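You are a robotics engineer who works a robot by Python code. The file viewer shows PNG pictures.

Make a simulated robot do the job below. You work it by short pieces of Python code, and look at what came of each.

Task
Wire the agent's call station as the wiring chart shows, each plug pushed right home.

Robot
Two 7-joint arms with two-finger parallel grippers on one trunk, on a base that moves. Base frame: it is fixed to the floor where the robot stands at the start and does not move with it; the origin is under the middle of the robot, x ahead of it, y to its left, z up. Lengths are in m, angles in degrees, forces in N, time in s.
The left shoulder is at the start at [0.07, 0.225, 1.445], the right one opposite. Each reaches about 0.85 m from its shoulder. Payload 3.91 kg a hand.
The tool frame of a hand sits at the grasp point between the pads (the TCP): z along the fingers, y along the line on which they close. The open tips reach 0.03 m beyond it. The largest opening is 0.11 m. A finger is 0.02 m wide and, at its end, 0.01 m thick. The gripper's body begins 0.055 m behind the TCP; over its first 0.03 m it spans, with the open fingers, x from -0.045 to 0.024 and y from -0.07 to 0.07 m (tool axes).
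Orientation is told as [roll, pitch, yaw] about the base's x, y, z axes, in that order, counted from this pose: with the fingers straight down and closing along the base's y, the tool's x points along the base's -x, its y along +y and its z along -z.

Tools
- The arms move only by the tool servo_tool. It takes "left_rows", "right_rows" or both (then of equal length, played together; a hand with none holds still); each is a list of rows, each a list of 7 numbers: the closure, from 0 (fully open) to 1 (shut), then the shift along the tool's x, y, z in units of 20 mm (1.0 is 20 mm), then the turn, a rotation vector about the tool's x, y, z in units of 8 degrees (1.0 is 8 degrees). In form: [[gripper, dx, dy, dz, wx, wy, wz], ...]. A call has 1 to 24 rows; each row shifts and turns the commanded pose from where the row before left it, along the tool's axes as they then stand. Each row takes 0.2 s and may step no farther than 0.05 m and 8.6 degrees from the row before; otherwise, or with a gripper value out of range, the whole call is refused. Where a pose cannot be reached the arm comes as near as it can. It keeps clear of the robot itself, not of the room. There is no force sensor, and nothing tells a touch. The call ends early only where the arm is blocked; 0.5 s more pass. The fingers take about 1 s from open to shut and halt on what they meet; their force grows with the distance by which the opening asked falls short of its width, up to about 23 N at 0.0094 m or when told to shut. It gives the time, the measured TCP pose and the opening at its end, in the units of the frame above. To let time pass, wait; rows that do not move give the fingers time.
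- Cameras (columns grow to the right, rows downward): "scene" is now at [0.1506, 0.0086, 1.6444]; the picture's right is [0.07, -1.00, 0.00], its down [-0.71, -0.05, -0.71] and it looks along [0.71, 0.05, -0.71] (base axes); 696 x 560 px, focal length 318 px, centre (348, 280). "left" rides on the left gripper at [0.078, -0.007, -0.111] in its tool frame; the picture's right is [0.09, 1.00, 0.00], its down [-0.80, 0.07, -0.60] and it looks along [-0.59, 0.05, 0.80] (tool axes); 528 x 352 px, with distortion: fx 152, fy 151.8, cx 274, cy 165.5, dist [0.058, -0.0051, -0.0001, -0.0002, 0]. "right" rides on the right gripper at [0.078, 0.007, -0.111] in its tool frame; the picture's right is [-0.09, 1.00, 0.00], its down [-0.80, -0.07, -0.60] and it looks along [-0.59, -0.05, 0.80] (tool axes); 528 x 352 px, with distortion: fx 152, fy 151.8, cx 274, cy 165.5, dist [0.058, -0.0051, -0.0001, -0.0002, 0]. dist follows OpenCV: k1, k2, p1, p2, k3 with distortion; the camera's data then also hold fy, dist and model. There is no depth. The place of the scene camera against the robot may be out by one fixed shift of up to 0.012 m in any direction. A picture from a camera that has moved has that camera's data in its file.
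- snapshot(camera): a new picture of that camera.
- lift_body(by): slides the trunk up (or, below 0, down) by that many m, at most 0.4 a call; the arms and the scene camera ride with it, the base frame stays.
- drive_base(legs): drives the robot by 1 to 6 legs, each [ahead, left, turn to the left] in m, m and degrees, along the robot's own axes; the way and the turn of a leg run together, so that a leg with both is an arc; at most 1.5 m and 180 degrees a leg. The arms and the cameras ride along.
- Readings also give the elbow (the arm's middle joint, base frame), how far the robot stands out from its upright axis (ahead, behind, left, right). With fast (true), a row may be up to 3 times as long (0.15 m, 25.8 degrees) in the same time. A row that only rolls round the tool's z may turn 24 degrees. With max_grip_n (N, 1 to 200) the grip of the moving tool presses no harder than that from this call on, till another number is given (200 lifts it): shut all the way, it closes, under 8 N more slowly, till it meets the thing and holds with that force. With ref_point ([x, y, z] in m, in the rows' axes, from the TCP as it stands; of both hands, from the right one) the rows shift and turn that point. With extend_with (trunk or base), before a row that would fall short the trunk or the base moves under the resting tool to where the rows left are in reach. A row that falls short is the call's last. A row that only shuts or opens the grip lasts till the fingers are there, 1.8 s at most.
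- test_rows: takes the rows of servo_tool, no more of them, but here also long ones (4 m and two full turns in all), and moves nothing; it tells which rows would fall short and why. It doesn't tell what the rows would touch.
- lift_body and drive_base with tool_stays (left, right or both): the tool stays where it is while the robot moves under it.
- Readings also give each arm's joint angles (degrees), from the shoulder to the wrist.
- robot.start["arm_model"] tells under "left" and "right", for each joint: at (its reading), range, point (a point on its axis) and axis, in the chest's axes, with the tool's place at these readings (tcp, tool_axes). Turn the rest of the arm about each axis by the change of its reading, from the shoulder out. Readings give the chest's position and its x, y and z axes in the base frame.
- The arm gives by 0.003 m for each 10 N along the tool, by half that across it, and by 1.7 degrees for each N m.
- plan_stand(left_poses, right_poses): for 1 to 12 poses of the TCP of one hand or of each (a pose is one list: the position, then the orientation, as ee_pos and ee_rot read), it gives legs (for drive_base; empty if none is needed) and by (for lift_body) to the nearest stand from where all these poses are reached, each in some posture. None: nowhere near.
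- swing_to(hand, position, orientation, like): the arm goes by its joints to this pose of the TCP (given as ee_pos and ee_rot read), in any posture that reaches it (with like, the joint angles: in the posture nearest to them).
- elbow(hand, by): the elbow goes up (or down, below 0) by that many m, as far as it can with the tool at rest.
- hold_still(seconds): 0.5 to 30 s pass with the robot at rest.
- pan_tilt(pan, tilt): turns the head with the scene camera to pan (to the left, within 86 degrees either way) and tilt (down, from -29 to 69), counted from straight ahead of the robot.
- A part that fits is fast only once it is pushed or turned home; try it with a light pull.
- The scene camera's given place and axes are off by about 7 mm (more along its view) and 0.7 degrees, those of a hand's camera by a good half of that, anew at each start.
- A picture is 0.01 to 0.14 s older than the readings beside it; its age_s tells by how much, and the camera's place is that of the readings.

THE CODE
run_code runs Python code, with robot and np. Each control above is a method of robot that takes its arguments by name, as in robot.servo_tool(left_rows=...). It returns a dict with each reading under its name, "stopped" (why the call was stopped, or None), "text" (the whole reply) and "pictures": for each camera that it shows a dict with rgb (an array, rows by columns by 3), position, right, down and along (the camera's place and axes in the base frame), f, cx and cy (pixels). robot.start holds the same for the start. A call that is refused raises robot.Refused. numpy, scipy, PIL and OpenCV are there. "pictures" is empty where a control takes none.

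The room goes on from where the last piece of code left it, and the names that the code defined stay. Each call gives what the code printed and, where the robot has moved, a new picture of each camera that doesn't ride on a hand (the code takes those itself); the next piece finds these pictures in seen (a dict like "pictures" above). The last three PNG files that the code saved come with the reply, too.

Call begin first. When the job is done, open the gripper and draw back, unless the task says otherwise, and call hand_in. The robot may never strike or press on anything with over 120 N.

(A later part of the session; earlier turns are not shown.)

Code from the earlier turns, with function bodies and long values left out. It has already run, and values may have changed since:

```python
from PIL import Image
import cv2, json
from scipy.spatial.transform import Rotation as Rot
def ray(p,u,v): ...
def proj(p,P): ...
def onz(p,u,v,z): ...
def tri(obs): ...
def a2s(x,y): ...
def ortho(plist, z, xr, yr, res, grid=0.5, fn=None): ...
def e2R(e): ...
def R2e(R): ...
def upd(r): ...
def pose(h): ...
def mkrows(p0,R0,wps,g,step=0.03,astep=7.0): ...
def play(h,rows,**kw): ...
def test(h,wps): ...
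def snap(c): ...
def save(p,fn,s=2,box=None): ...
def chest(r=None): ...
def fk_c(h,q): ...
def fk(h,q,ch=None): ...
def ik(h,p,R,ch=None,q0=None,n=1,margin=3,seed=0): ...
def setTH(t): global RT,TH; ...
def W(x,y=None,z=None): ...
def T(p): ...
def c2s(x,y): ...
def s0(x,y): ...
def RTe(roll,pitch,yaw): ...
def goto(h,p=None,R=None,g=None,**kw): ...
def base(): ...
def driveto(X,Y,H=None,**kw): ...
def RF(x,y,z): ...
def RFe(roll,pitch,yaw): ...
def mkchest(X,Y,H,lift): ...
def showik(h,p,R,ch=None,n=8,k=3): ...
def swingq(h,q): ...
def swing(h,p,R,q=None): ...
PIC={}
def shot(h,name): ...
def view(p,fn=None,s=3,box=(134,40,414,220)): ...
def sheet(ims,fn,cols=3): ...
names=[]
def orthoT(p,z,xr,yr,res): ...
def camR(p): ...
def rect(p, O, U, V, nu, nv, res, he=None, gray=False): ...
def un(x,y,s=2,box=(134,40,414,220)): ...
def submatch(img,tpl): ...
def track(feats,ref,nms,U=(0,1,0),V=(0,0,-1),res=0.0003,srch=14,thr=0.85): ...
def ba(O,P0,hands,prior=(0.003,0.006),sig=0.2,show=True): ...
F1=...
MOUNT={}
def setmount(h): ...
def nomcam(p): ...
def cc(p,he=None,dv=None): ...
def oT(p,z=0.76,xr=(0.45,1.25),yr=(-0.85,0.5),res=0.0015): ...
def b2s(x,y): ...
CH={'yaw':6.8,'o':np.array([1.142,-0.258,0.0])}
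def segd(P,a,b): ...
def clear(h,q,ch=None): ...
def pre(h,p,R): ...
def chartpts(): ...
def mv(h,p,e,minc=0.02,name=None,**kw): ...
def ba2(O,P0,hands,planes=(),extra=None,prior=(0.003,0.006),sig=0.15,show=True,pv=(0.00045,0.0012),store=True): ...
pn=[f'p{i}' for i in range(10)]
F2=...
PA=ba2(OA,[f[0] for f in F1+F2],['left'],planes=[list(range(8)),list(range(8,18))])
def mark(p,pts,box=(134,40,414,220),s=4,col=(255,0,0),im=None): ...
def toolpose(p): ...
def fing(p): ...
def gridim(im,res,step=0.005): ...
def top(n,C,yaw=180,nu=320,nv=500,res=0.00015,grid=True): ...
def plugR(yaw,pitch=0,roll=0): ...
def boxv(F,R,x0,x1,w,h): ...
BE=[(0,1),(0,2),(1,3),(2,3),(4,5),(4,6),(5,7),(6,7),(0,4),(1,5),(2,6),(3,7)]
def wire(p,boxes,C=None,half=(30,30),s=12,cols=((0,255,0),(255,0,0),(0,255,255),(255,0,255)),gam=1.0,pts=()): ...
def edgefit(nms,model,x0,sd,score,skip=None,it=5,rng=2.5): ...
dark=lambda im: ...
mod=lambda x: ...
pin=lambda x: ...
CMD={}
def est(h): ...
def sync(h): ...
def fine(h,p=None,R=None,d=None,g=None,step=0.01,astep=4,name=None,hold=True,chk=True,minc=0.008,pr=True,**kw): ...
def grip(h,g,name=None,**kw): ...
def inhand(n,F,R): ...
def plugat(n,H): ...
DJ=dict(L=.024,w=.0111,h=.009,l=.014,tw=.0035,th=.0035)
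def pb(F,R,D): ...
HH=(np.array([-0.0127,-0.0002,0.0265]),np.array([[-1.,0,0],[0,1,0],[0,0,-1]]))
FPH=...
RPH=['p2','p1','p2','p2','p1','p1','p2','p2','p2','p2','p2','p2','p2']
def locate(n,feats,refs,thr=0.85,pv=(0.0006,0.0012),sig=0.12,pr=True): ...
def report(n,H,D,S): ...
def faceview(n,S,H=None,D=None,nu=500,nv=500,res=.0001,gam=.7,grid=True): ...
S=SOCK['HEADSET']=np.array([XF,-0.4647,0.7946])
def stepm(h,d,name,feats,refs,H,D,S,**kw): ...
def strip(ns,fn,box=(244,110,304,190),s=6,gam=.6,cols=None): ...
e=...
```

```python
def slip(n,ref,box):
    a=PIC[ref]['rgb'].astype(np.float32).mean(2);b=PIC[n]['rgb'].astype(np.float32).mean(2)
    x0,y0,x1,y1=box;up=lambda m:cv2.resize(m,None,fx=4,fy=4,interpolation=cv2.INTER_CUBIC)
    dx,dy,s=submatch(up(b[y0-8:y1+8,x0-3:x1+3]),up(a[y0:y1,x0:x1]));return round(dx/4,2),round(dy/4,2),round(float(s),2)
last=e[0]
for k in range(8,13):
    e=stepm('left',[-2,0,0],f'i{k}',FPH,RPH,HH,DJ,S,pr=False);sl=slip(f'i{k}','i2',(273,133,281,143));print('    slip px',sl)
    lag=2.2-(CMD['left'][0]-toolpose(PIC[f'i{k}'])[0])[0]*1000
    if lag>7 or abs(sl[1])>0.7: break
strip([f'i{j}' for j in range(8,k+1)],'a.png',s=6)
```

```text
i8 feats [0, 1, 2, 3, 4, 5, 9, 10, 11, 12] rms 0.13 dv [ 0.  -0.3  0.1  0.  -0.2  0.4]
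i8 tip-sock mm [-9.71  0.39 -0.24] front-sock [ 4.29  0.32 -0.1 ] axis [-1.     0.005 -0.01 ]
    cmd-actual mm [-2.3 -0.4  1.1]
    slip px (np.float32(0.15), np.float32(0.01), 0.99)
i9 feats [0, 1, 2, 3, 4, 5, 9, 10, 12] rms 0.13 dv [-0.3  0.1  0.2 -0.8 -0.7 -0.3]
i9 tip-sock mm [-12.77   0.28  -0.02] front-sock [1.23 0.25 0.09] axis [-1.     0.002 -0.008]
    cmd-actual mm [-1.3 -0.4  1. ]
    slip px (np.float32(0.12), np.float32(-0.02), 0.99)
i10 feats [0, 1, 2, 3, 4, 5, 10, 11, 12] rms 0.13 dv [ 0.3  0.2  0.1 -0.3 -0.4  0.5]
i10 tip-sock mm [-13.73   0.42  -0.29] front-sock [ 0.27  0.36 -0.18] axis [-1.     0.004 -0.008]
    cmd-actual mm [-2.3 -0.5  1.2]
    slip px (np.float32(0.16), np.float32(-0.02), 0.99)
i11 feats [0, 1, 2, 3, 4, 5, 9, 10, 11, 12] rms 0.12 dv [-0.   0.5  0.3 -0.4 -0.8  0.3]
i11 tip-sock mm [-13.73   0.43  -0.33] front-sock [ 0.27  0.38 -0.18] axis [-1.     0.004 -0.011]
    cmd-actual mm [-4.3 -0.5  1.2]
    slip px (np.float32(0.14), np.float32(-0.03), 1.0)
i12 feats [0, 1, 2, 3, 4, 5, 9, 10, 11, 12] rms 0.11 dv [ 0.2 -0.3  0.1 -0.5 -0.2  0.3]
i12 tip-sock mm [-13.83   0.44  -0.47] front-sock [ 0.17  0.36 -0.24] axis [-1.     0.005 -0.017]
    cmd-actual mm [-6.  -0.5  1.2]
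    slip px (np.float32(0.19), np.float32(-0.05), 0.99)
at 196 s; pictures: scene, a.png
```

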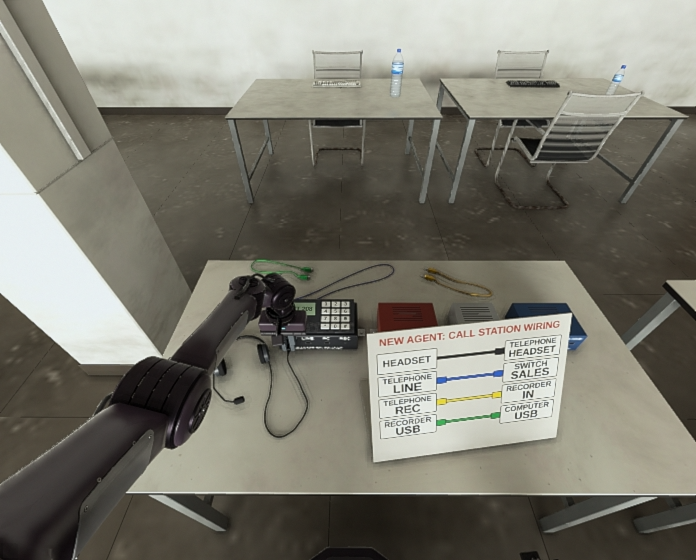

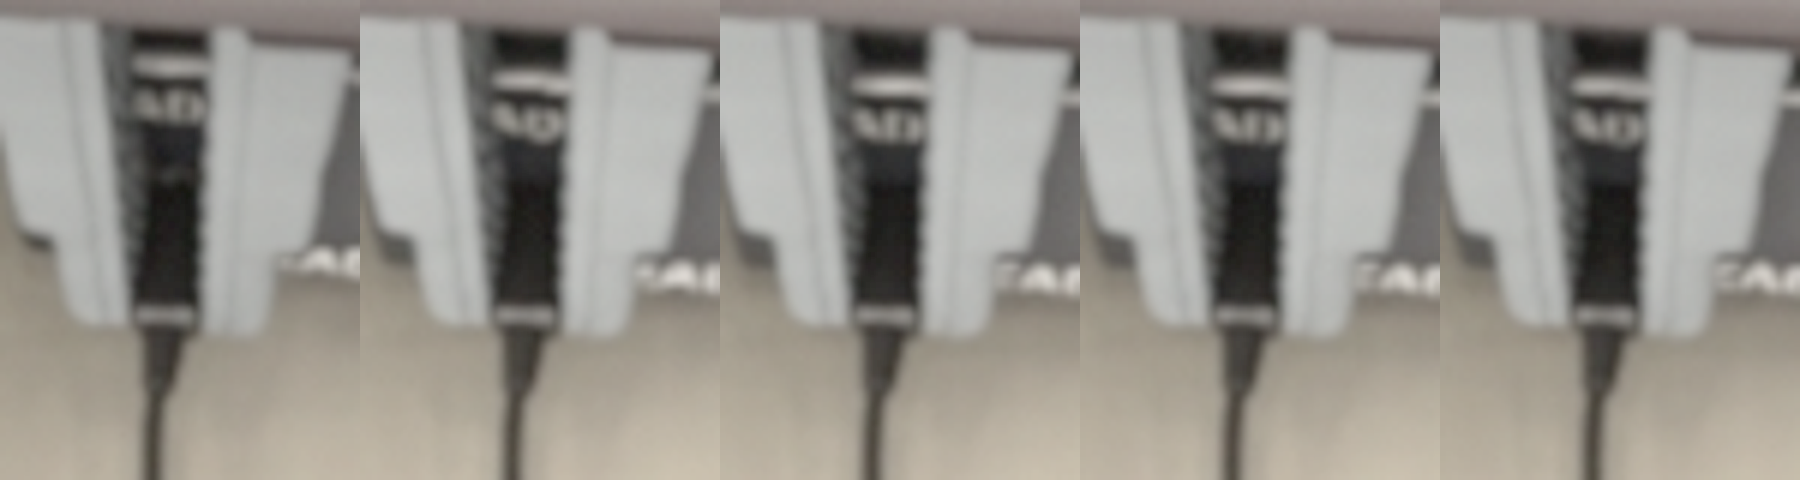

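```python
e=stepm('left',[7.5,0,0],'i13',FPH,RPH,HH,DJ,S,pr=False)
e=stepm('left',[1.7,0,0],'i14',FPH,RPH,HH,DJ,S,pr=False)
e=stepm('left',[-6.5,0,0],'i15',FPH,RPH,HH,DJ,S,pr=False)
e=stepm('left',[4.5,0.3,0],'i16',FPH,RPH,HH,DJ,S,pr=False)
grip('left',0.80,name='i17')
fine('left',d=[0.004,0,0.03],name='i18',step=0.008)
fine('left',[0.905,-0.43,0.86],(0,-20,165),g=0.3,name='i19',step=0.015)
for n in ['i18','i19']:locate(n,FPH,RPH)
B=pb(S,plugR(180),DJ)[:1]
sheet([wire(PIC[n],B,s=10,half=(40,36),gam=.6) for n in ['i18','i19']],'a.png',2)
```

```text
i13 feats [0, 1, 2, 3, 4, 5, 9, 10, 12] rms 0.15 dv [ 0.4  0.   0.2 -0.5 -0.3  0.5]
i13 tip-sock mm [-13.75   0.45  -0.33] front-sock [ 0.25  0.44 -0.28] axis [-1.     0.001 -0.003]
    cmd-actual mm [ 1.1 -0.6  1.4]
i14 feats [0, 1, 2, 3, 4, 5, 9, 10, 11, 12] rms 0.14 dv [ 0.3 -0.   0.2 -0.5 -0.4  0.3]
i14 tip-sock mm [-13.72   0.41  -0.16] front-sock [ 0.28  0.39 -0.19] axis [-1.     0.001  0.002]
    cmd-actual mm [ 2.6 -0.5  1.4]
i15 feats [0, 1, 2, 3, 4, 5, 9, 10, 11, 12] rms 0.13 dv [ 0.2  0.3  0.5 -0.2 -0.7  0. ]
i15 tip-sock mm [-13.71   0.41  -0.26] front-sock [ 0.29  0.37 -0.11] axis [-1.     0.003 -0.011]
    cmd-actual mm [-3.6 -0.5  1.1]
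i16 feats [0, 1, 2, 3, 4, 5, 9, 10, 12] rms 0.16 dv [ 0.7  0.1  0.4 -0.6 -0.2  0.5]
i16 tip-sock mm [-13.72   0.42  -0.32] front-sock [ 0.28  0.42 -0.24] axis [-1.     0.    -0.006]
    cmd-actual mm [ 0.8 -0.3  1.3]
i17 [ 0.8731 -0.4647  0.8215] err mm [-1.5  0.2 -0.8] w 0.0221
i18 [ 0.8776 -0.4657  0.8529] [ -0.1  -0.1 180. ] err mm [-1.  -0.8  0.7] w 0.0221 [ 45.   4. -13.  37. -53. -74.  58.] ('body', np.float64(0.155))
i19 [ 0.9049 -0.4312  0.8613] [ -0.5 -20.  165.2] err mm [-0.1 -1.2  1.3] w 0.0768 [ 27.  15. -26.  72. -49. -60.  57.] ('body', np.float64(0.089))
i18 feats [1, 2, 3, 4, 5, 12] rms 0.1 dv [-0.4 -0.6  0.3 -0.3  0.8  0.5]
i19 feats [2, 3, 8, 9, 12] rms 0.1 dv [-0.4 -0.5  1.   0.2 -0.3 -0.5]
at 208 s; pictures: scene, a.png
```

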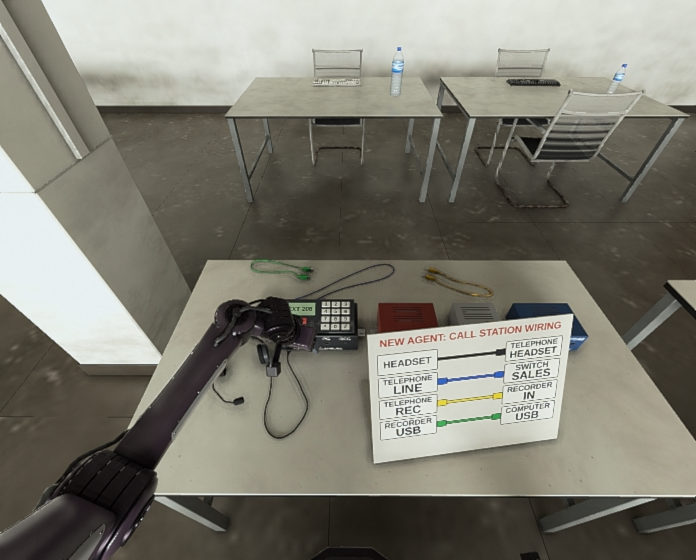

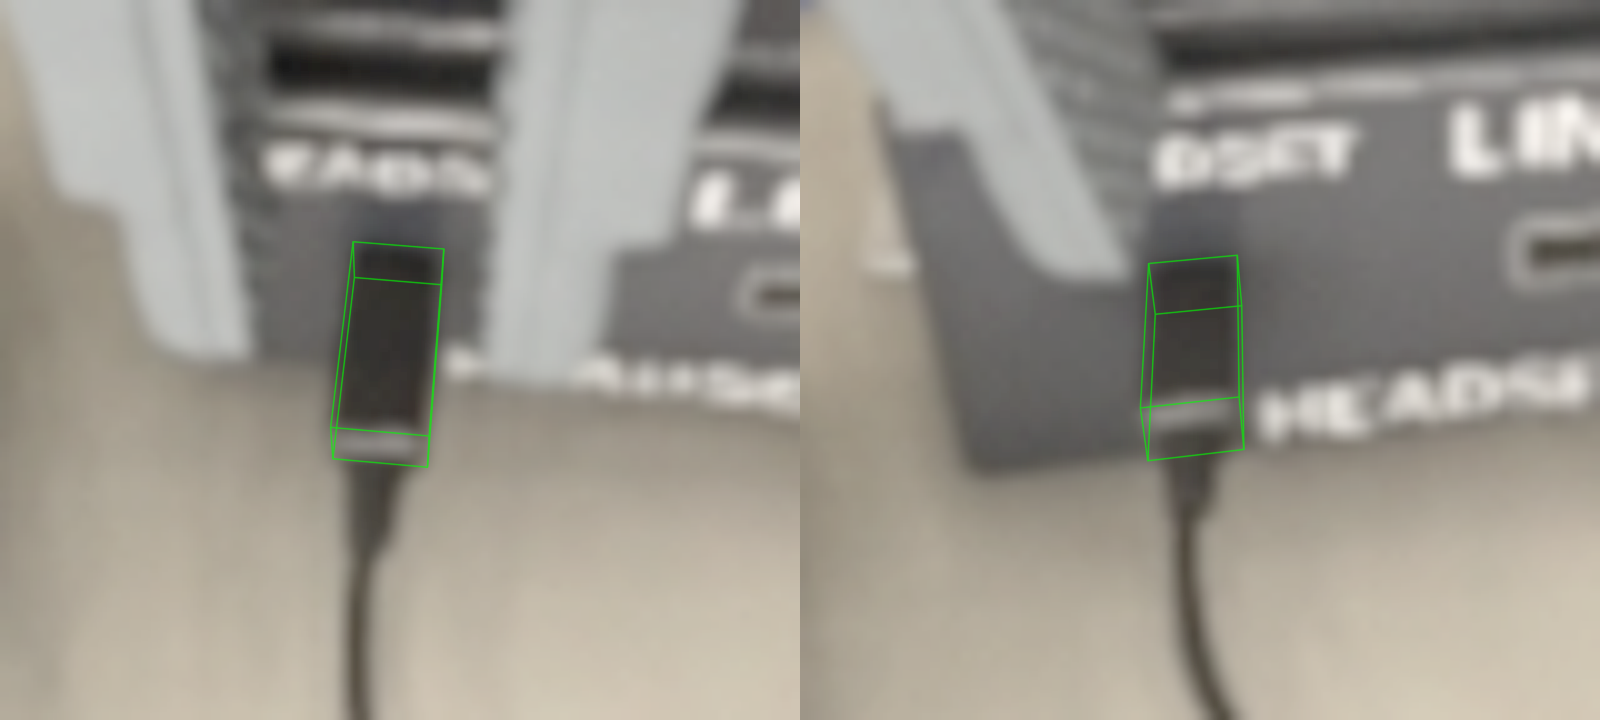

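```python
fine('left',[0.95,-0.47,0.93],(0,-25,180),step=0.025,astep=6)
fine('left',[1.05,-0.58,0.97],(0,-35,180),step=0.03,astep=6,g=0.0)
r=upd(robot.lift_body(by=0.12))
driveto(1.85,-0.30,180)
swingq('left',[-25,15,0,60,0,-30,0])
driveto(1.85,0.15,180)
def chartgrasp(yaw,a=20,up=0.13,inn=-0.005,o=None):
    o=CH['o'] if o is None else o
    Rz=Rot.from_euler('z',yaw,degrees=True).as_matrix();t=np.radians(29.6)
    n=np.array([np.cos(t),0,np.sin(t)]);s=np.array([np.sin(t),0,-np.cos(t)]);a=np.radians(a)
    z=np.cos(a)*np.array([0,-1,0])+np.sin(a)*s;p=np.array([0,0.42-inn,0.76])-s*up-n*0.002
    out=[]
    for sg in (1,-1):
        y=sg*n;R=np.stack([np.cross(y,z),y,z],1);out.append((o+Rz@p,Rz@R))
    return out
for lift in (-0.12,-0.25):
  ch=mkchest(1.52,0.15,180,lift)
  for p,R in chartgrasp(6.8):
    print(p,R[:,0]);o=showik('right',W(p),RT@R,ch,k=2);print(clear('right',o[0][2],ch))
```

```text
[ 0.9484 -0.4698  0.93  ] [ -0.3 -25.  180. ] err mm [-1.6  0.2 -0. ] w 0.0768 [ 14.  16. -12.  96. -57. -75.  72.] ('body', np.float64(0.092))
 [ 1.0523 -0.5793  0.9672] [ -0.4 -35.1 180. ] err mm [ 2.3  0.7 -2.8] w 0.1099 [-16.  32.   9. 125. -57. -58.  72.] ('body', np.float64(0.225))
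base [  1.8504  -0.2999 179.8   ]
left [-26.1, 15.4, -0.5, 61.0, 0.1, -29.5, 1.1] [ 1.6803 -0.6938  0.6901]
base [   1.8501    0.1465 -179.9   ]
[1.0262 0.1562 0.872 ] [ 0.4204  0.3946 -0.8171]
right err 0.0000 lim 0.68 [ 57.  15. -98.  37. -43.  65.  44.] elbow [1.2022 0.4322 1.1645]
right err 0.0000 lim 0.72 [  58.   18. -103.   43.  -29.   66.   56.] elbow [1.2029 0.447  1.1696]
('fing', np.float64(-0.013))
[1.0262 0.1562 0.872 ] [-0.4204 -0.3946  0.8171]
right err 0.0000 lim 0.74 [  59.   19. -106.   45.  -22.   66. -118.] elbow [1.2027 0.4512 1.1719]
right err 0.0000 lim 0.74 [  59.   19. -106.   45.  -22.   66. -118.] elbow [1.2027 0.4512 1.1719]
('fing', np.float64(-0.013))
[1.0262 0.1562 0.872 ] [ 0.4204  0.3946 -0.8171]
right err 0.0000 lim 0.62 [ 62.  32. -82.  69. -50.  51.  55.] elbow [1.2145 0.517  1.0745]
right err 0.0000 lim 0.63 [ 66.  34. -90.  72. -40.  54.  62.] elbow [1.2113 0.5232 1.0892]
('fing', np.float64(-0.013))
[1.0262 0.1562 0.872 ] [-0.4204 -0.3946  0.8171]
right err 0.0000 lim 0.68 [  68.   34.  -94.   72.  -35.   55. -114.] elbow [1.2096 0.5252 1.0964]
right err 0.0000 lim 0.68 [  67.   34.  -93.   72.  -37.   54. -116.] elbow [1.2102 0.5245 1.0939]
('fing', np.float64(-0.013))
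at 223 s; pictures: scene
```

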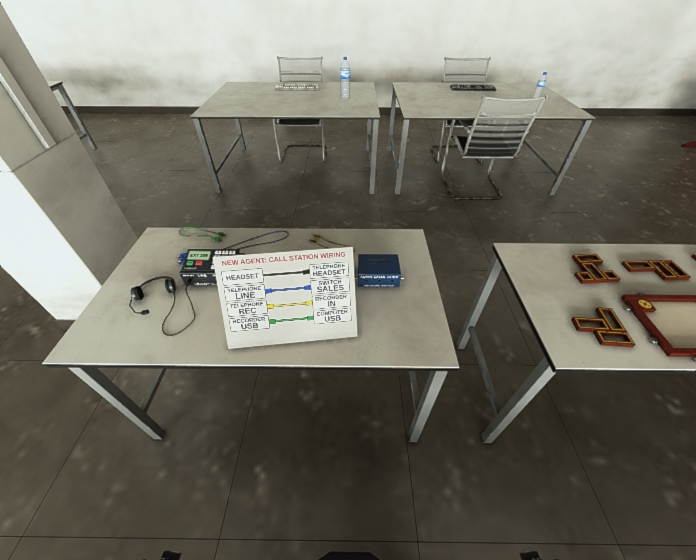

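```python
swing('right',RF(0.44,-0.30,1.1),RFe(0,-35,0),q=[-10,25,0,120,-50,-60,60])
shot('right','r0');setmount('right')
driveto(1.50,0.15,180)
r=upd(robot.lift_body(by=-0.15))
shot('right','r1');setmount('right');sync('right');print(CMD['right'][0])
p,R=chartgrasp(6.8)[0]
pa=p-R[:,2]*0.10
print(pa,R2e(R),pre('right',W(pa),RT@R))
print(test('right',[(W(pa),RT@R)]))
```

```text
right [-14.9, 32.7, 13.2, 124.5, -65.1, -55.5, 77.9] [1.4098 0.4439 1.1001]
base [   1.498     0.1457 -179.5   ]
[1.0527 0.4424 0.9501]
[0.9983 0.2475 0.9018] [  58.9494  -54.7914 -136.8147] (('fing', np.float64(0.056)), np.float64(0.0), array([ 64.,  32., -98.,  53., -48.,  68.,  43.]))
every row is in reach
at 232 s; pictures: scene
```

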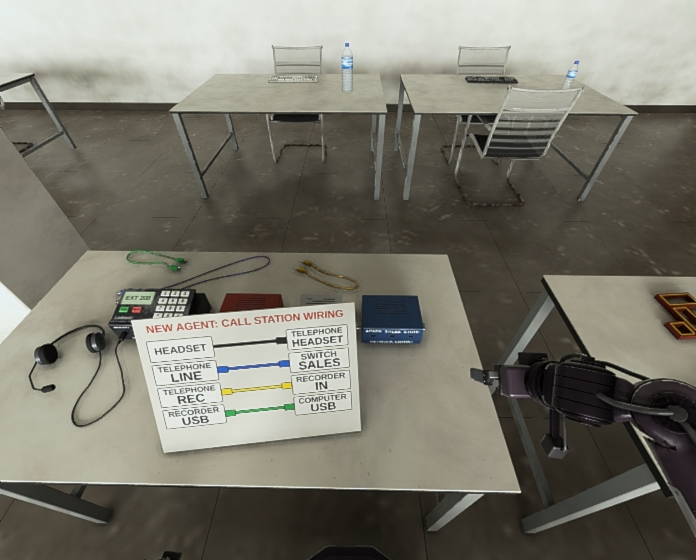

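```python
fine('right',pa+[0,0.04,0.03],R,step=0.025,astep=6,g=0.45)
fine('right',pa,R,name='rc0')
def chartbox(yaw=None,o=None):
    yaw=CH['yaw'] if yaw is None else yaw;o=CH['o'] if o is None else o
    return np.array([[-0.15*s-d*.87,y,0.76+0.264*s-d*.49] for s in (0,1) for y in (0,.42) for d in (0,.004)])@Rot.from_euler('z',yaw,degrees=True).as_matrix().T+o
def overlay(p,segs,fn=None,s=2,rot=True):
    c=cc(p);im=cv2.resize(p['rgb'],None,fx=s,fy=s,interpolation=cv2.INTER_CUBIC)
    for a,b in segs:
        P=np.linspace(a,b,40)@RT.T;d=P-c['position'];ok=(d@c['along'])/np.linalg.norm(d,axis=1)>0.35
        q=((proj(c,P[ok])+.5)*s-.5)
        for u in q: cv2.circle(im,(int(round(u[0])),int(round(u[1]))),1,(255,0,0),-1)
    im=Image.fromarray(im)
    if rot: im=im.rotate(180)
    if fn: im.save(fn)
    return im
B=chartbox();overlay(PIC['rc0'],[(B[a],B[b]) for a,b in BE],'a.png',3)
```

```text
[0.9977 0.2879 0.93  ] [  59.2  -54.5 -136.9] err mm [-0.6  0.4 -1.8] w 0.0607 [ 63.  30. -85.  41. -85.  63.  12.] ('fing', np.float64(0.099))
rc0 [0.9973 0.2472 0.902 ] [  59.2  -54.6 -136.9] err mm [-1.  -0.3  0.2] w 0.0607 [ 61.  28. -87.  43. -72.  63.  23.] ('fing', np.float64(0.058))
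at 239 s; pictures: scene, a.png
```

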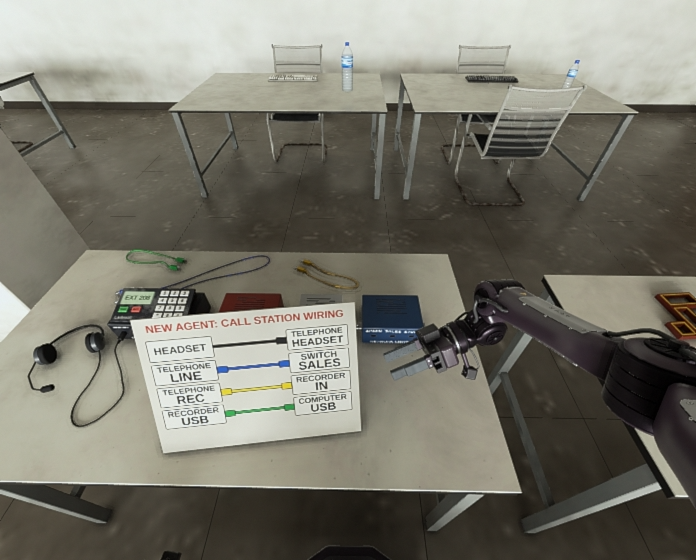

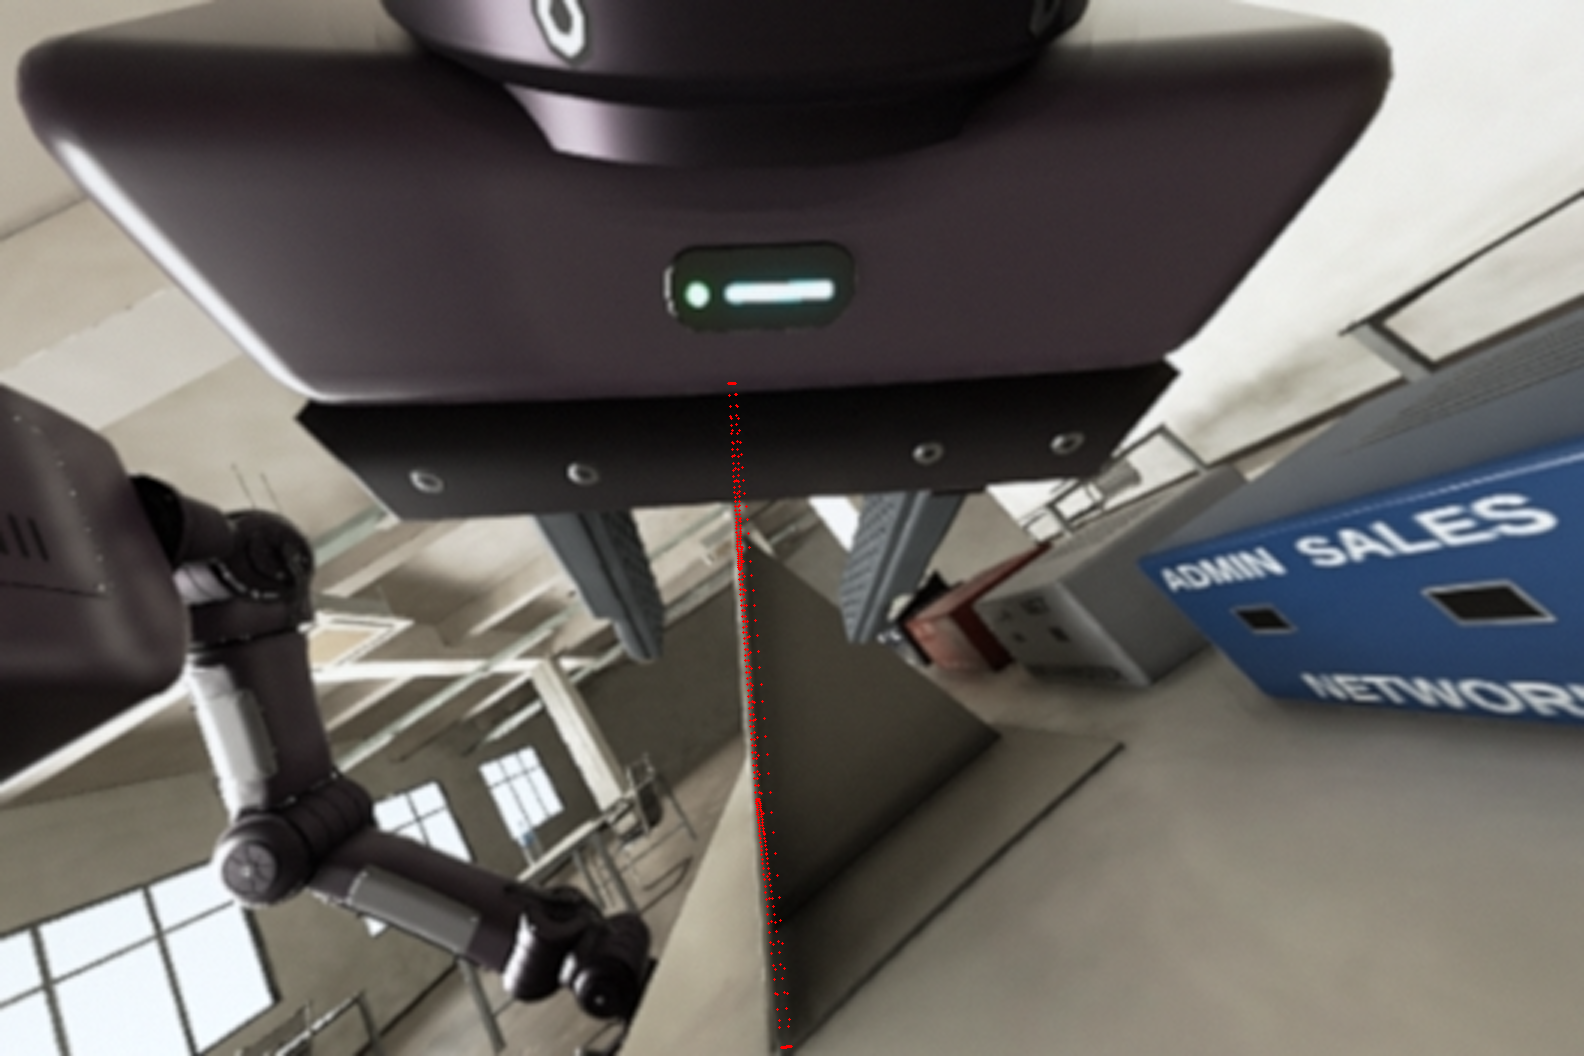

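```python
off=np.array([.87,0,.49])*0.0015+[0.0007,0,0]
p,R=chartgrasp(6.8,inn=0.005)[0]
fine('right',p+off,R,step=0.015,chk=False,name='rc1')
grip('right',0.85);grip('right',1.0,name='rc2')
for yw in (5,3,1.5,0):
    p,R=chartgrasp(yw,inn=0.005)[0]
    fine('right',p+off+[0,0,0.0005],R,step=0.004,astep=0.6,chk=False,hold=False)
upd(robot.hold_still(seconds=0.5));shot('right','rc3')
CH['yaw']=0.0
B=chartbox();overlay(PIC['rc3'],[(B[a],B[b]) for a,b in BE],'a.png',2)
```

```text
rc1 [1.0275 0.1451 0.873 ] [  59.1  -54.5 -136.9] err mm [-1.9 -1.2  0.2] w 0.0607 [ 50.  23. -74.  52. -62.  46.  33.] ('fing', np.float64(-0.013))
 [1.027  0.1452 0.8731] err mm [-2.4 -1.1  0.3] w 0.017
rc2 [1.0269 0.1458 0.8735] err mm [-2.4 -0.5  0.7] w 0.0027
 [1.0392 0.1503 0.8736] [  59.3  -54.8 -138.9] err mm [-2.9  0.6  0.3] w 0.0027 [ 46.  27. -70.  59. -60.  42.  35.] ('fing', np.float64(-0.003))
 [1.0548 0.1539 0.8735] [  59.1  -54.8 -140.8] err mm [-1.7  0.9  0.3] w 0.0027 [ 41.  31. -66.  66. -58.  38.  38.] ('fing', np.float64(0.009))
 [1.0643 0.1557 0.8736] [  59.4  -54.6 -142.5] err mm [-2.9  0.5  0.3] w 0.0027 [ 39.  33. -65.  71. -55.  37.  41.] ('fing', np.float64(0.018))
 [1.0773 0.1568 0.8734] [  59.4  -54.6 -144.1] err mm [-0.7 -0.2  0.1] w 0.0027 [ 35.  36. -63.  76. -52.  34.  43.] ('fing', np.float64(0.029))
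at 251 s; pictures: scene, a.png
```

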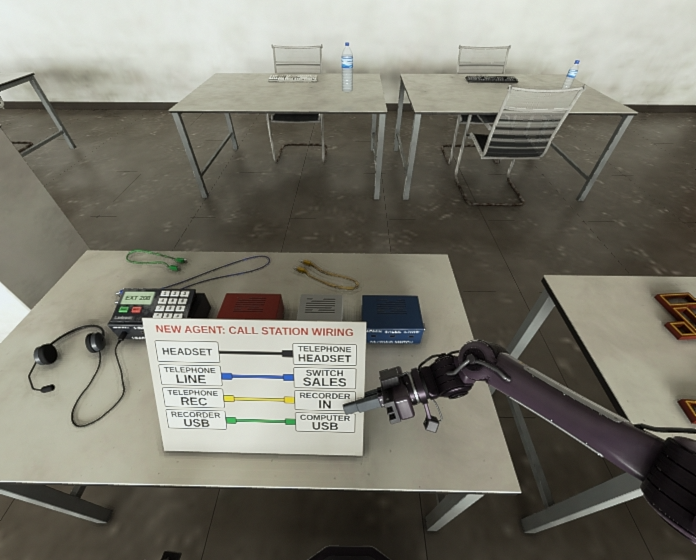

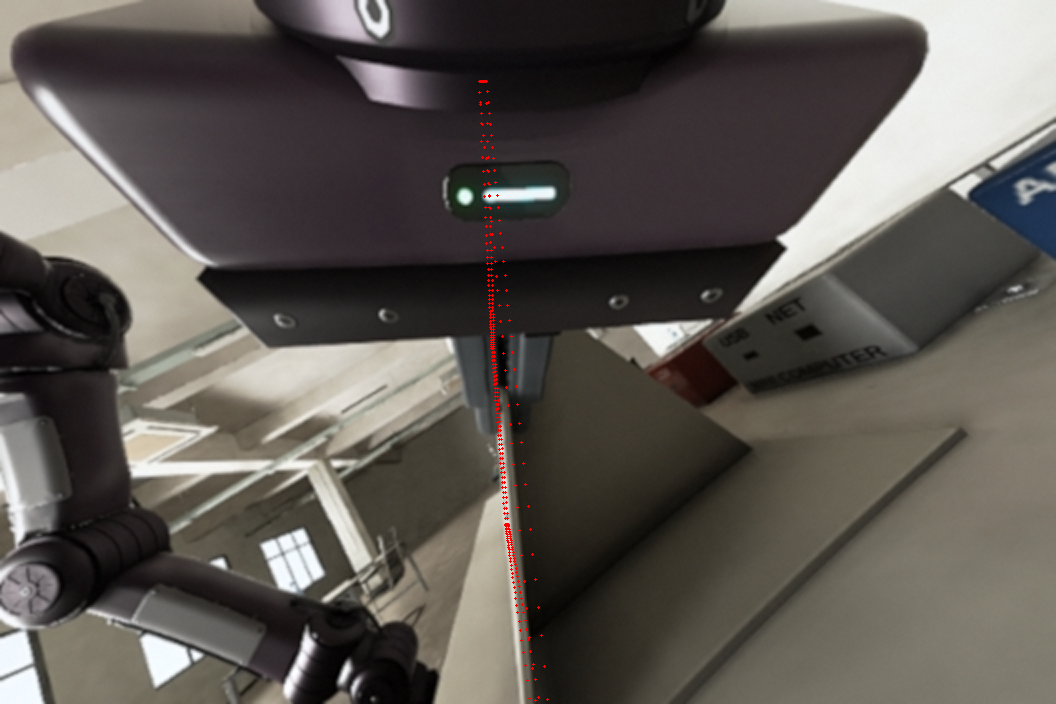

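```python
grip('right',0.6)
p,R=CMD['right']
fine('right',p-R[:,2]*0.10,step=0.02,chk=False)
fine('right',[1.02,0.33,0.93],(0,-30,195),step=0.025,astep=6,g=0.0)
S9=shot('scene','S9')
Image.fromarray(oT(S9,xr=(0.55,1.25),yr=(-0.65,0.5),res=0.00125)).save('b.png')
CV=[((0.91,0.26,0.87),(0,-25,180)),((0.90,0.26,0.83),(0,-35,180)),((0.905,0.26,0.82),(0,-15,180)),((0.90,0.26,0.825),(0,0,180)),
    ((0.92,0.27,0.83),(0,-20,210)),((0.90,0.28,0.87),(15,-20,195)),((0.92,0.27,0.86),(0,-5,225)),((0.96,0.28,0.84),(0,-35,180)),((0.915,0.29,0.85),(0,-10,155)),((0.905,0.28,0.87),(-12,-10,180))]
rn=[]
for i,(pp,e) in enumerate(CV):
    try:
        fine('right',pp,e,step=0.02,astep=6,name=f'rs{i}',minc=0.03);rn.append(f'rs{i}')
    except Exception as ex: print(i,ex)
sheet([view(PIC[n],s=1.5) for n in rn],'a.png',4)
```

```text
[1.0769 0.1571 0.8743] err mm [-1.1  0.1  1. ] w 0.0445
 [1.0604 0.2517 0.9041] [  58.9  -55.  -143.7] err mm [-0.8  0.7  1.1] w 0.0445 [ 38.  46. -62.  76. -60.  44.  39.] ('fing', np.float64(0.048))
 [1.0206 0.3292 0.9305] [   0.1  -30.  -164.8] err mm [ 0.6 -0.8  0.5] w 0.1099 [ 30.  55. -47. 116. -59. -44. 103.] ('body', np.float64(0.099))
rs0 [0.9097 0.2597 0.8697] [  -0.  -25. -180.] err mm [-0.3 -0.3 -0.3] w 0.1099 [ 42.  26. -53.  79. -57. -55. 104.] ('body', np.float64(0.046))
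rs1 [0.8994 0.2596 0.8309] [ -0.1 -34.8 180. ] err mm [-0.6 -0.4  0.9] w 0.1099 [ 42.  30. -68.  80. -28. -51.  93.] ('wr', np.float64(0.045))
rs2 [0.9048 0.2608 0.8197] [  -0.3  -15.2 -179.9] err mm [-0.2  0.8 -0.3] w 0.1099 [ 45.  19. -53.  61. -60. -50.  99.] ('wr', np.float64(0.052))
rs3 [0.8984 0.2605 0.8251] [  -0.     0.  -179.9] err mm [-1.6  0.5  0.1] w 0.1099 [ 56.   6. -47.  30. -72. -47.  94.] ('wr', np.float64(0.078))
rs4 [0.9192 0.2697 0.8315] [  -0.1  -19.9 -149.9] err mm [-0.8 -0.3  1.5] w 0.1099 [ 43.  29. -56.  72. -57. -36.  73.] ('body', np.float64(0.059))
rs5 [0.8995 0.2806 0.8692] [  14.8  -20.1 -164.8] err mm [-0.5  0.6 -0.8] w 0.1099 [ 44.  29. -46.  69. -65. -27.  82.] ('body', np.float64(0.08))
rs6 [0.9192 0.2702 0.8605] [   0.    -4.9 -135. ] err mm [-0.8  0.2  0.5] w 0.1099 [ 57.  19. -59.  55. -79. -34.  68.] ('body', np.float64(0.051))
rs7 [0.9603 0.2811 0.8408] [  -0.2  -35.2 -179.8] err mm [0.3 1.1 0.8] w 0.1099 [ 33.  40. -64.  96. -25. -56.  92.] ('body', np.float64(0.031))
rs8 [0.9142 0.2903 0.8492] [  0.1 -10.3 155.2] err mm [-0.8  0.3 -0.8] w 0.1099 [ 38.  12. -27.  60. -73. -71. 116.] ('cam', np.float64(0.065))
rs9 [0.904  0.2806 0.8696] [ -12.   -10.1 -180. ] err mm [-1.   0.6 -0.4] w 0.1099 [ 42.   8. -28.  57. -75. -80.  96.] ('wr', np.float64(0.044))
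at 280 s; pictures: scene, b.png, a.png
```

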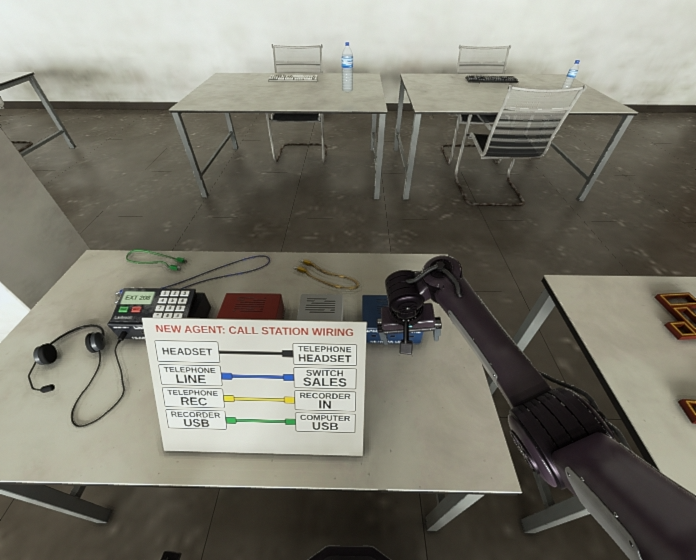

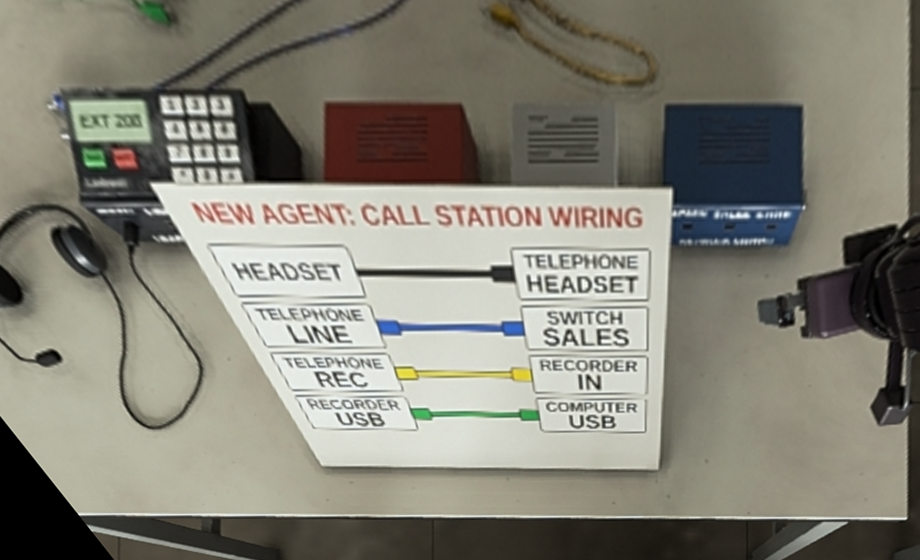

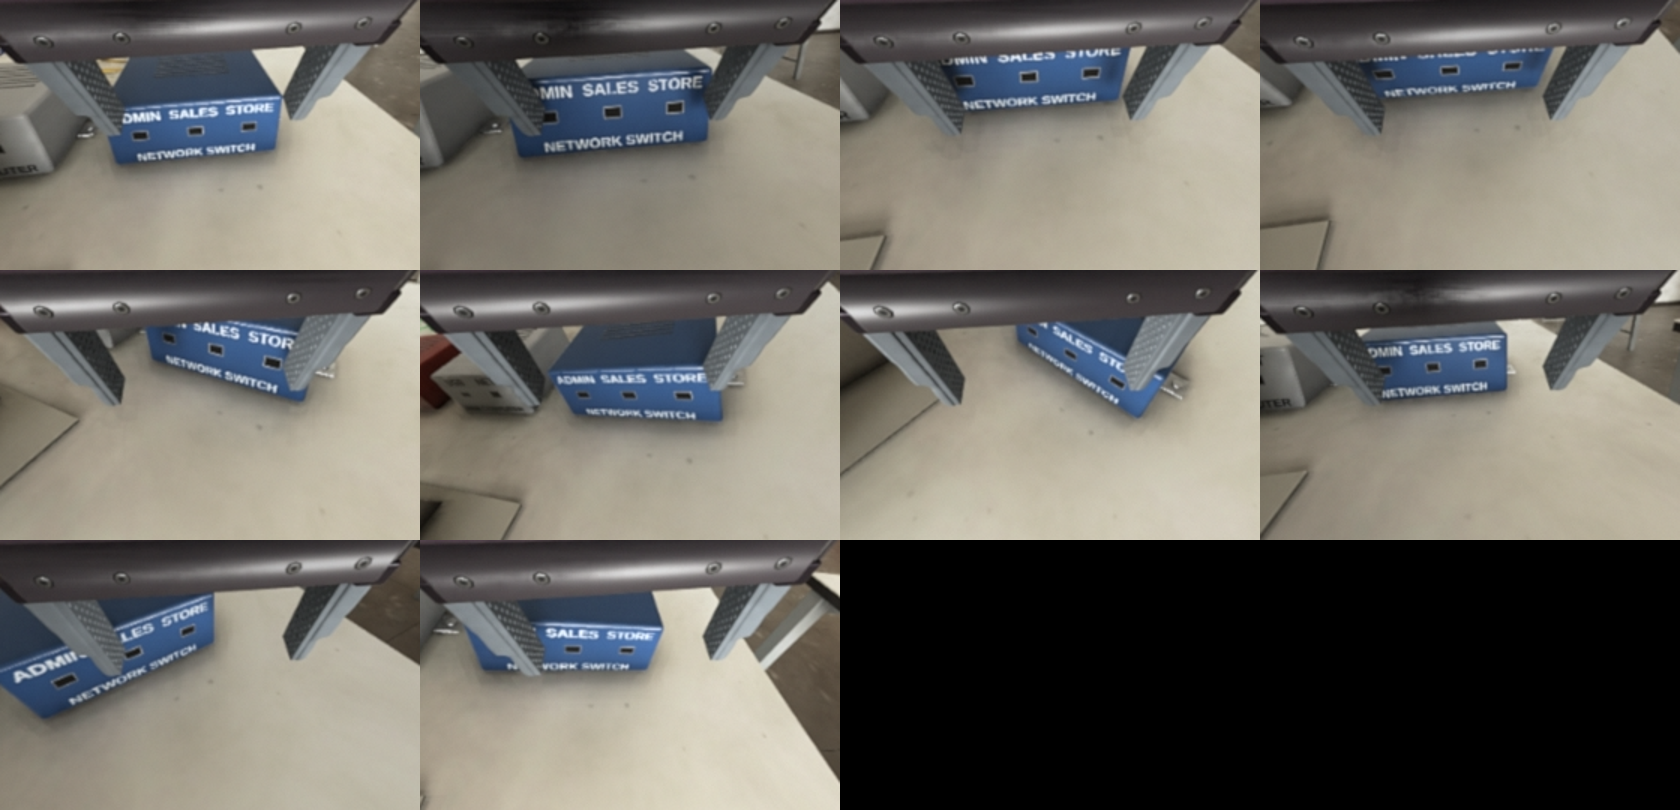

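```python
setmount('right');print(MOUNT['right'][0])
F1b=[(PA[k],F1[k][1],F1[k][2]) for k in range(8)]
for it in range(2):
    O1b=track(F1b,'lc1',names+['l2']+rn+['rc0'],srch=24 if it==0 else 12,thr=.85)
    F2b=[(PA[8+k],F2[k][1],F2[k][2]) for k in range(10)]
    O2b=track(F2b,['p2','p2','p1','p2','p2','p2','p2','p2','p1','p1'],pn,thr=0.85)
    OA=O1b+[(k+8,n,uv,s) for k,n,uv,s in O2b]
    PB=ba2(OA,[f[0] for f in F1b+F2b],['left','right'],planes=[list(range(8)),list(range(8,18))],store=True,show=it==1)
    F1b=[(PB[k],F1[k][1],F1[k][2]) for k in range(8)]
print(PB[[0,1,2,8,9,11]])
sheet([mark(PIC['rs3'],fing(PIC['rs3']),s=5,box=(134,80,414,190)),mark(PIC['h3'],fing(PIC['h3']),s=5,box=(134,80,414,190))],'a.png',1)
sheet([faceview(n,PB[0]) for n in ['lc1','rs1','rs2','rc0']],'b.png',4)
```

```text
[ 0.0782  0.007  -0.1116]
rms px 0.07349490567751567 n 207 {'lc0': 7, 'lc1': 8, 'lc2': 8, 'lc3': 5, 'lc4': 6, 'lc5': 7, 'lc6': 5, 'lc7': 7, 'lc8': 4, 'l2': 7, 'rs0': 7, 'rs1': 8, 'rs2': 5, 'rs3': 5, 'rs4': 6, 'rs5': 7, 'rs6': 5, 'rs7': 7, 'rs8': 5, 'rs9': 3, 'rc0': 3, 'p0': 10, 'p1': 10, 'p2': 9, 'p3': 7, 'p4': 6, 'p5': 8, 'p6': 8, 'p7': 8, 'p9': 8, 'p8': 8}
dv rms [0.2356 0.3556 0.229  0.5334 0.4114 0.2004]
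left [-1.0041  0.7638  1.9672 -4.6929  4.1979 -0.6446] sd [0.5691 0.5607 0.494  1.9362 2.2051 1.7588]
right [-0.8446  2.2047  2.8475  5.1963 -2.9875  0.1585] sd [0.6292 0.5855 0.4573 2.025  2.6182 1.6877]
P sd [0.4337 0.3812 0.4896]
[[ 0.8605  0.2504  0.7947]
 [ 0.8603  0.2006  0.7944]
 [ 0.8603  0.3005  0.7943]
 [ 0.8612 -0.4143  0.7946]
 [ 0.8611 -0.4636  0.7946]
 [ 0.8612 -0.3157  0.7951]]
at 280 s; pictures: a.png, b.png
```

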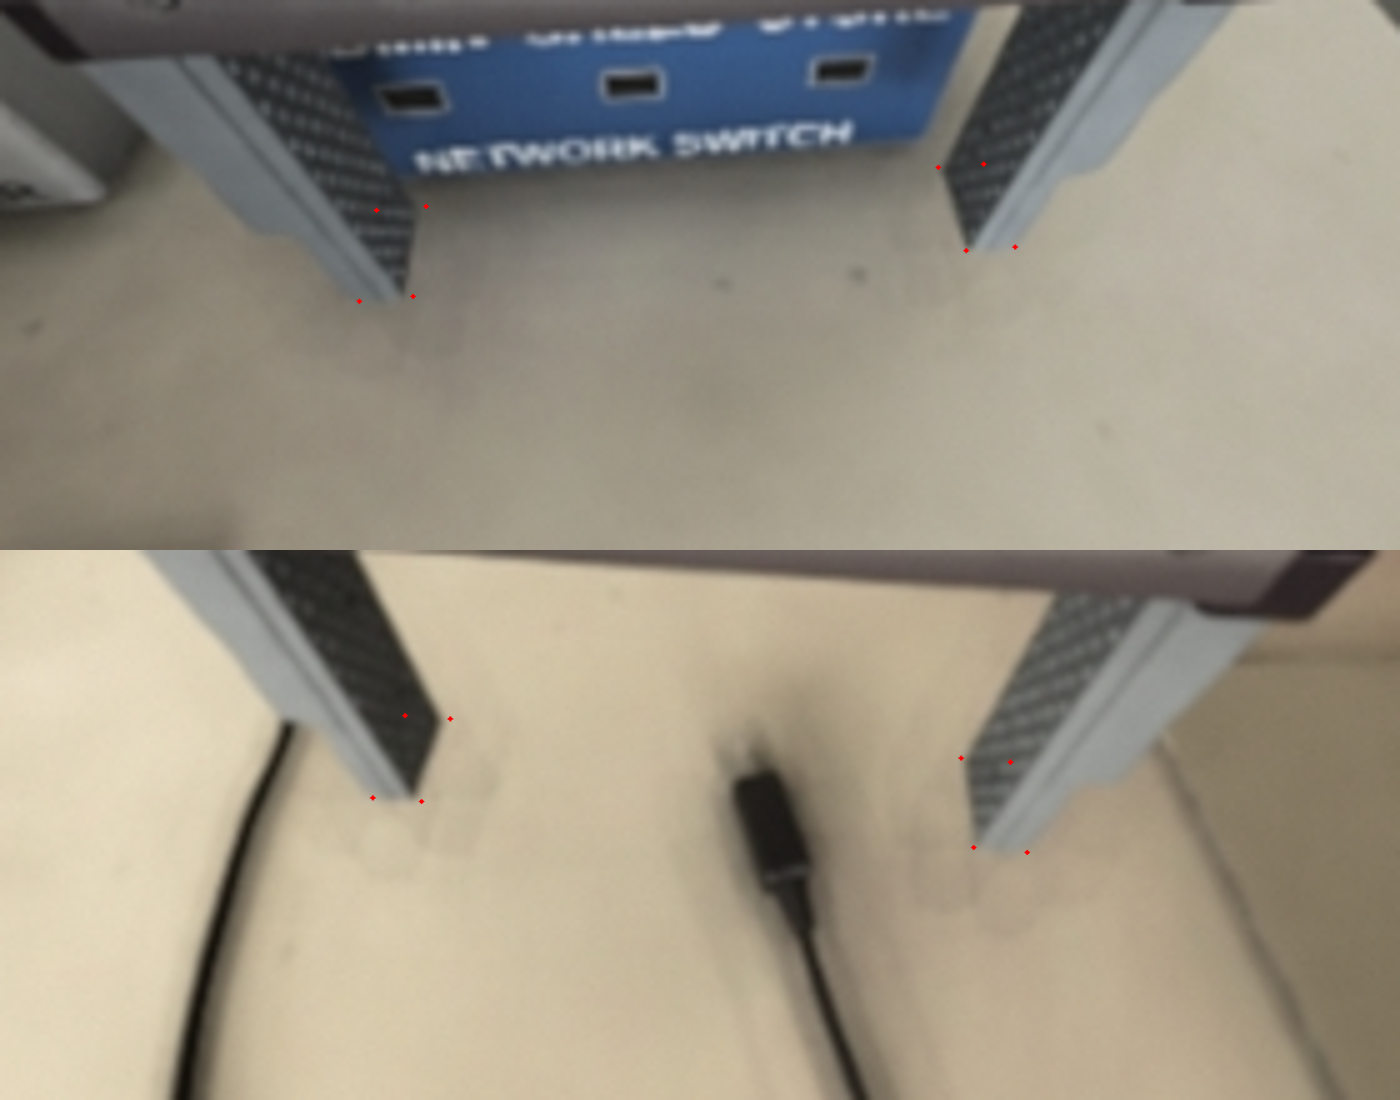

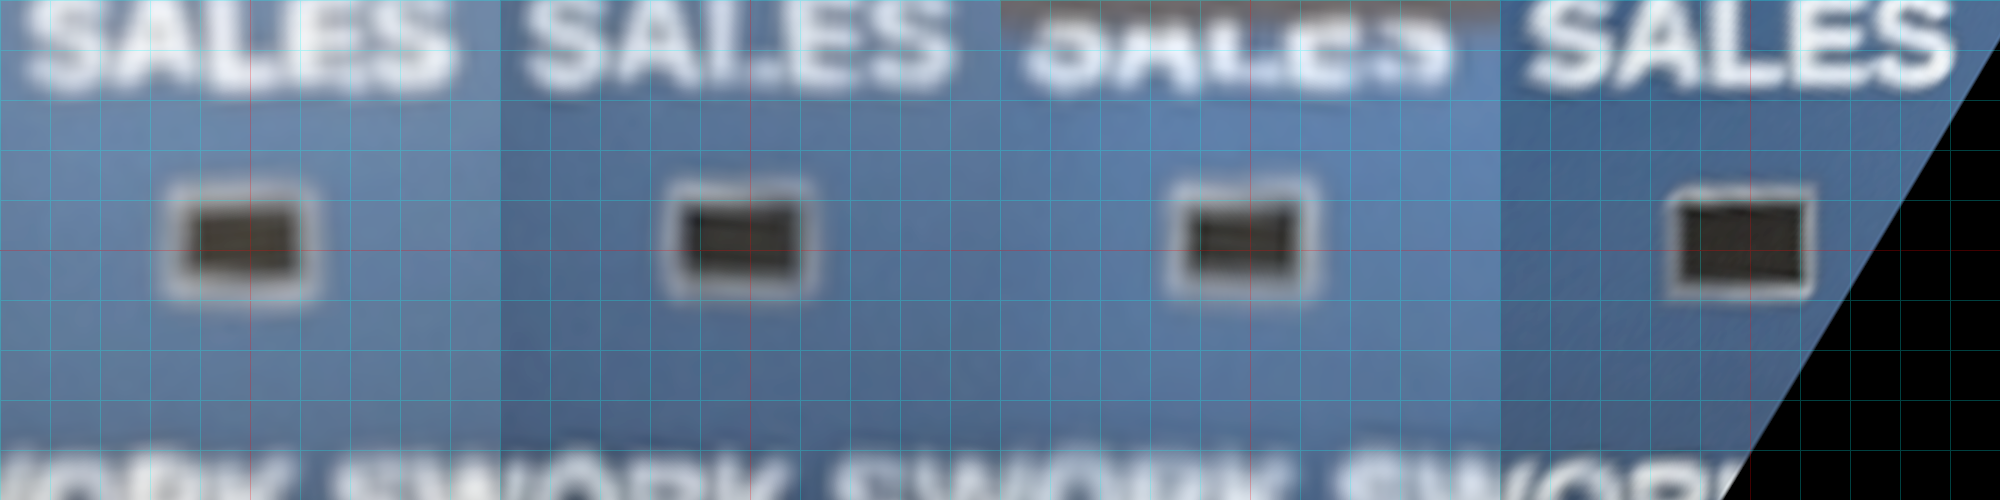

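```python
fine('right',[0.95,0.34,0.92],(0,-25,185),step=0.025,astep=6)
fine('right',[1.05,0.42,0.95],(0,-35,185),step=0.03,astep=6)
r=upd(robot.lift_body(by=0.15))
driveto(1.85,0.15,180)
swingq('right',[-25,15,0,60,0,-30,0])
driveto(1.85,0.15,90)
driveto(1.85,1.5,90)
driveto(1.85,2.8,180)
driveto(-0.2,2.8,-90)
```

```text
[0.9479 0.3421 0.9207] [   0.   -25.  -174.9] err mm [-2.1  2.1  0.7] w 0.1099 [ 19.  20. -10.  95. -77. -69.  84.] ('body', np.float64(0.086))
 [1.05   0.421  0.9507] [  -0.3  -35.  -174.7] err mm [-0.   1.   0.7] w 0.1099 [-14.  35.   9. 125. -64. -54.  78.] ('body', np.float64(0.187))
base [   1.8407    0.1563 -180.    ]
right [-25.3, 15.6, -0.1, 60.0, -0.7, -29.5, 0.9] [1.6645 0.5521 0.6875]
base [ 1.8499  0.1496 90.8   ]
base [ 1.8396  1.4937 91.3   ]
base [  1.8543   2.8056 179.2   ]
base [ -0.2037   2.7921 -89.7   ]
at 331 s; pictures: scene
```

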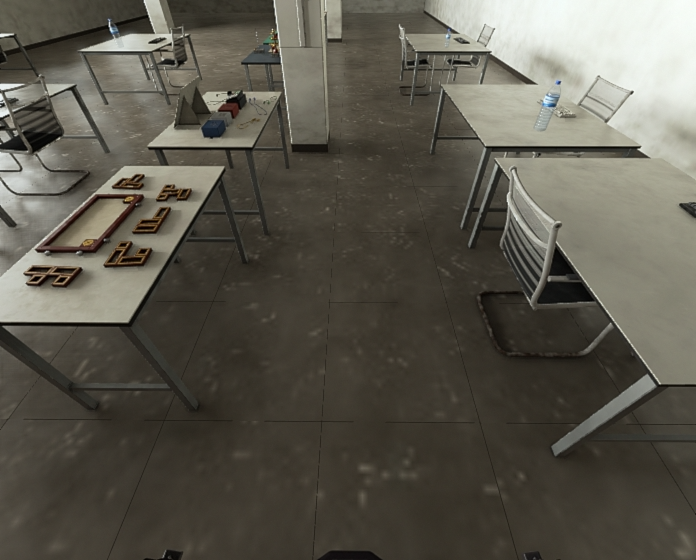

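```python
driveto(-0.2,1.4,-90)
driveto(-0.15,-0.15,0)
driveto(0.12,-0.15,0)
r=upd(robot.pan_tilt(pan=0,tilt=55))
S10=shot('scene','S10')
def topmap(p,z=0.765,xr=(0.45,1.05),yr=(-0.85,0.45),res=0.0008,fn='a.png',grid=0.1):
    xs=np.arange(xr[1],xr[0],-res);ys=np.arange(yr[1],yr[0],-res)
    X,Y=np.meshgrid(xs,ys,indexing='ij');P=np.stack([X,Y,np.full_like(X,z)],-1)@RT.T
    c=cc(p);uv=proj(c,P).astype(np.float32);d=P-c['position'];uv[(d@c['along'])/np.linalg.norm(d,axis=-1)<0.35]=-10
    out=cv2.remap(p['rgb'],uv[...,0],uv[...,1],cv2.INTER_CUBIC);ov=out.copy()
    for x in np.arange(np.ceil(xr[0]/grid)*grid,xr[1],grid):
        i=int((xr[1]-x)/res);cv2.line(ov,(0,i),(out.shape[1],i),(0,255,255),1);cv2.putText(out,f'{x:.2f}',(2,i-2),0,0.45,(255,255,0),1)
    for y in np.arange(np.ceil(yr[0]/grid)*grid,yr[1],grid):
        j=int((yr[1]-y)/res);cv2.line(ov,(j,0),(j,out.shape[0]),(0,255,255),1);cv2.putText(out,f'{y:.2f}',(j+2,12),0,0.45,(255,255,0),1)
    im=Image.fromarray(cv2.addWeighted(out,.75,ov,.25,0))
    if fn: im.save(fn)
    return im
topmap(S10)
print(T(pose('left')[0]),T(pose('right')[0]))
```

```text
base [ -0.1976   1.3405 -89.6   ]
base [-0.1598 -0.13   -0.1   ]
base [ 0.1311 -0.1477 -0.1   ]
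[0.3025 0.2426 0.69  ] [ 0.3007 -0.5508  0.6878]
at 355 s; pictures: scene, a.png
```

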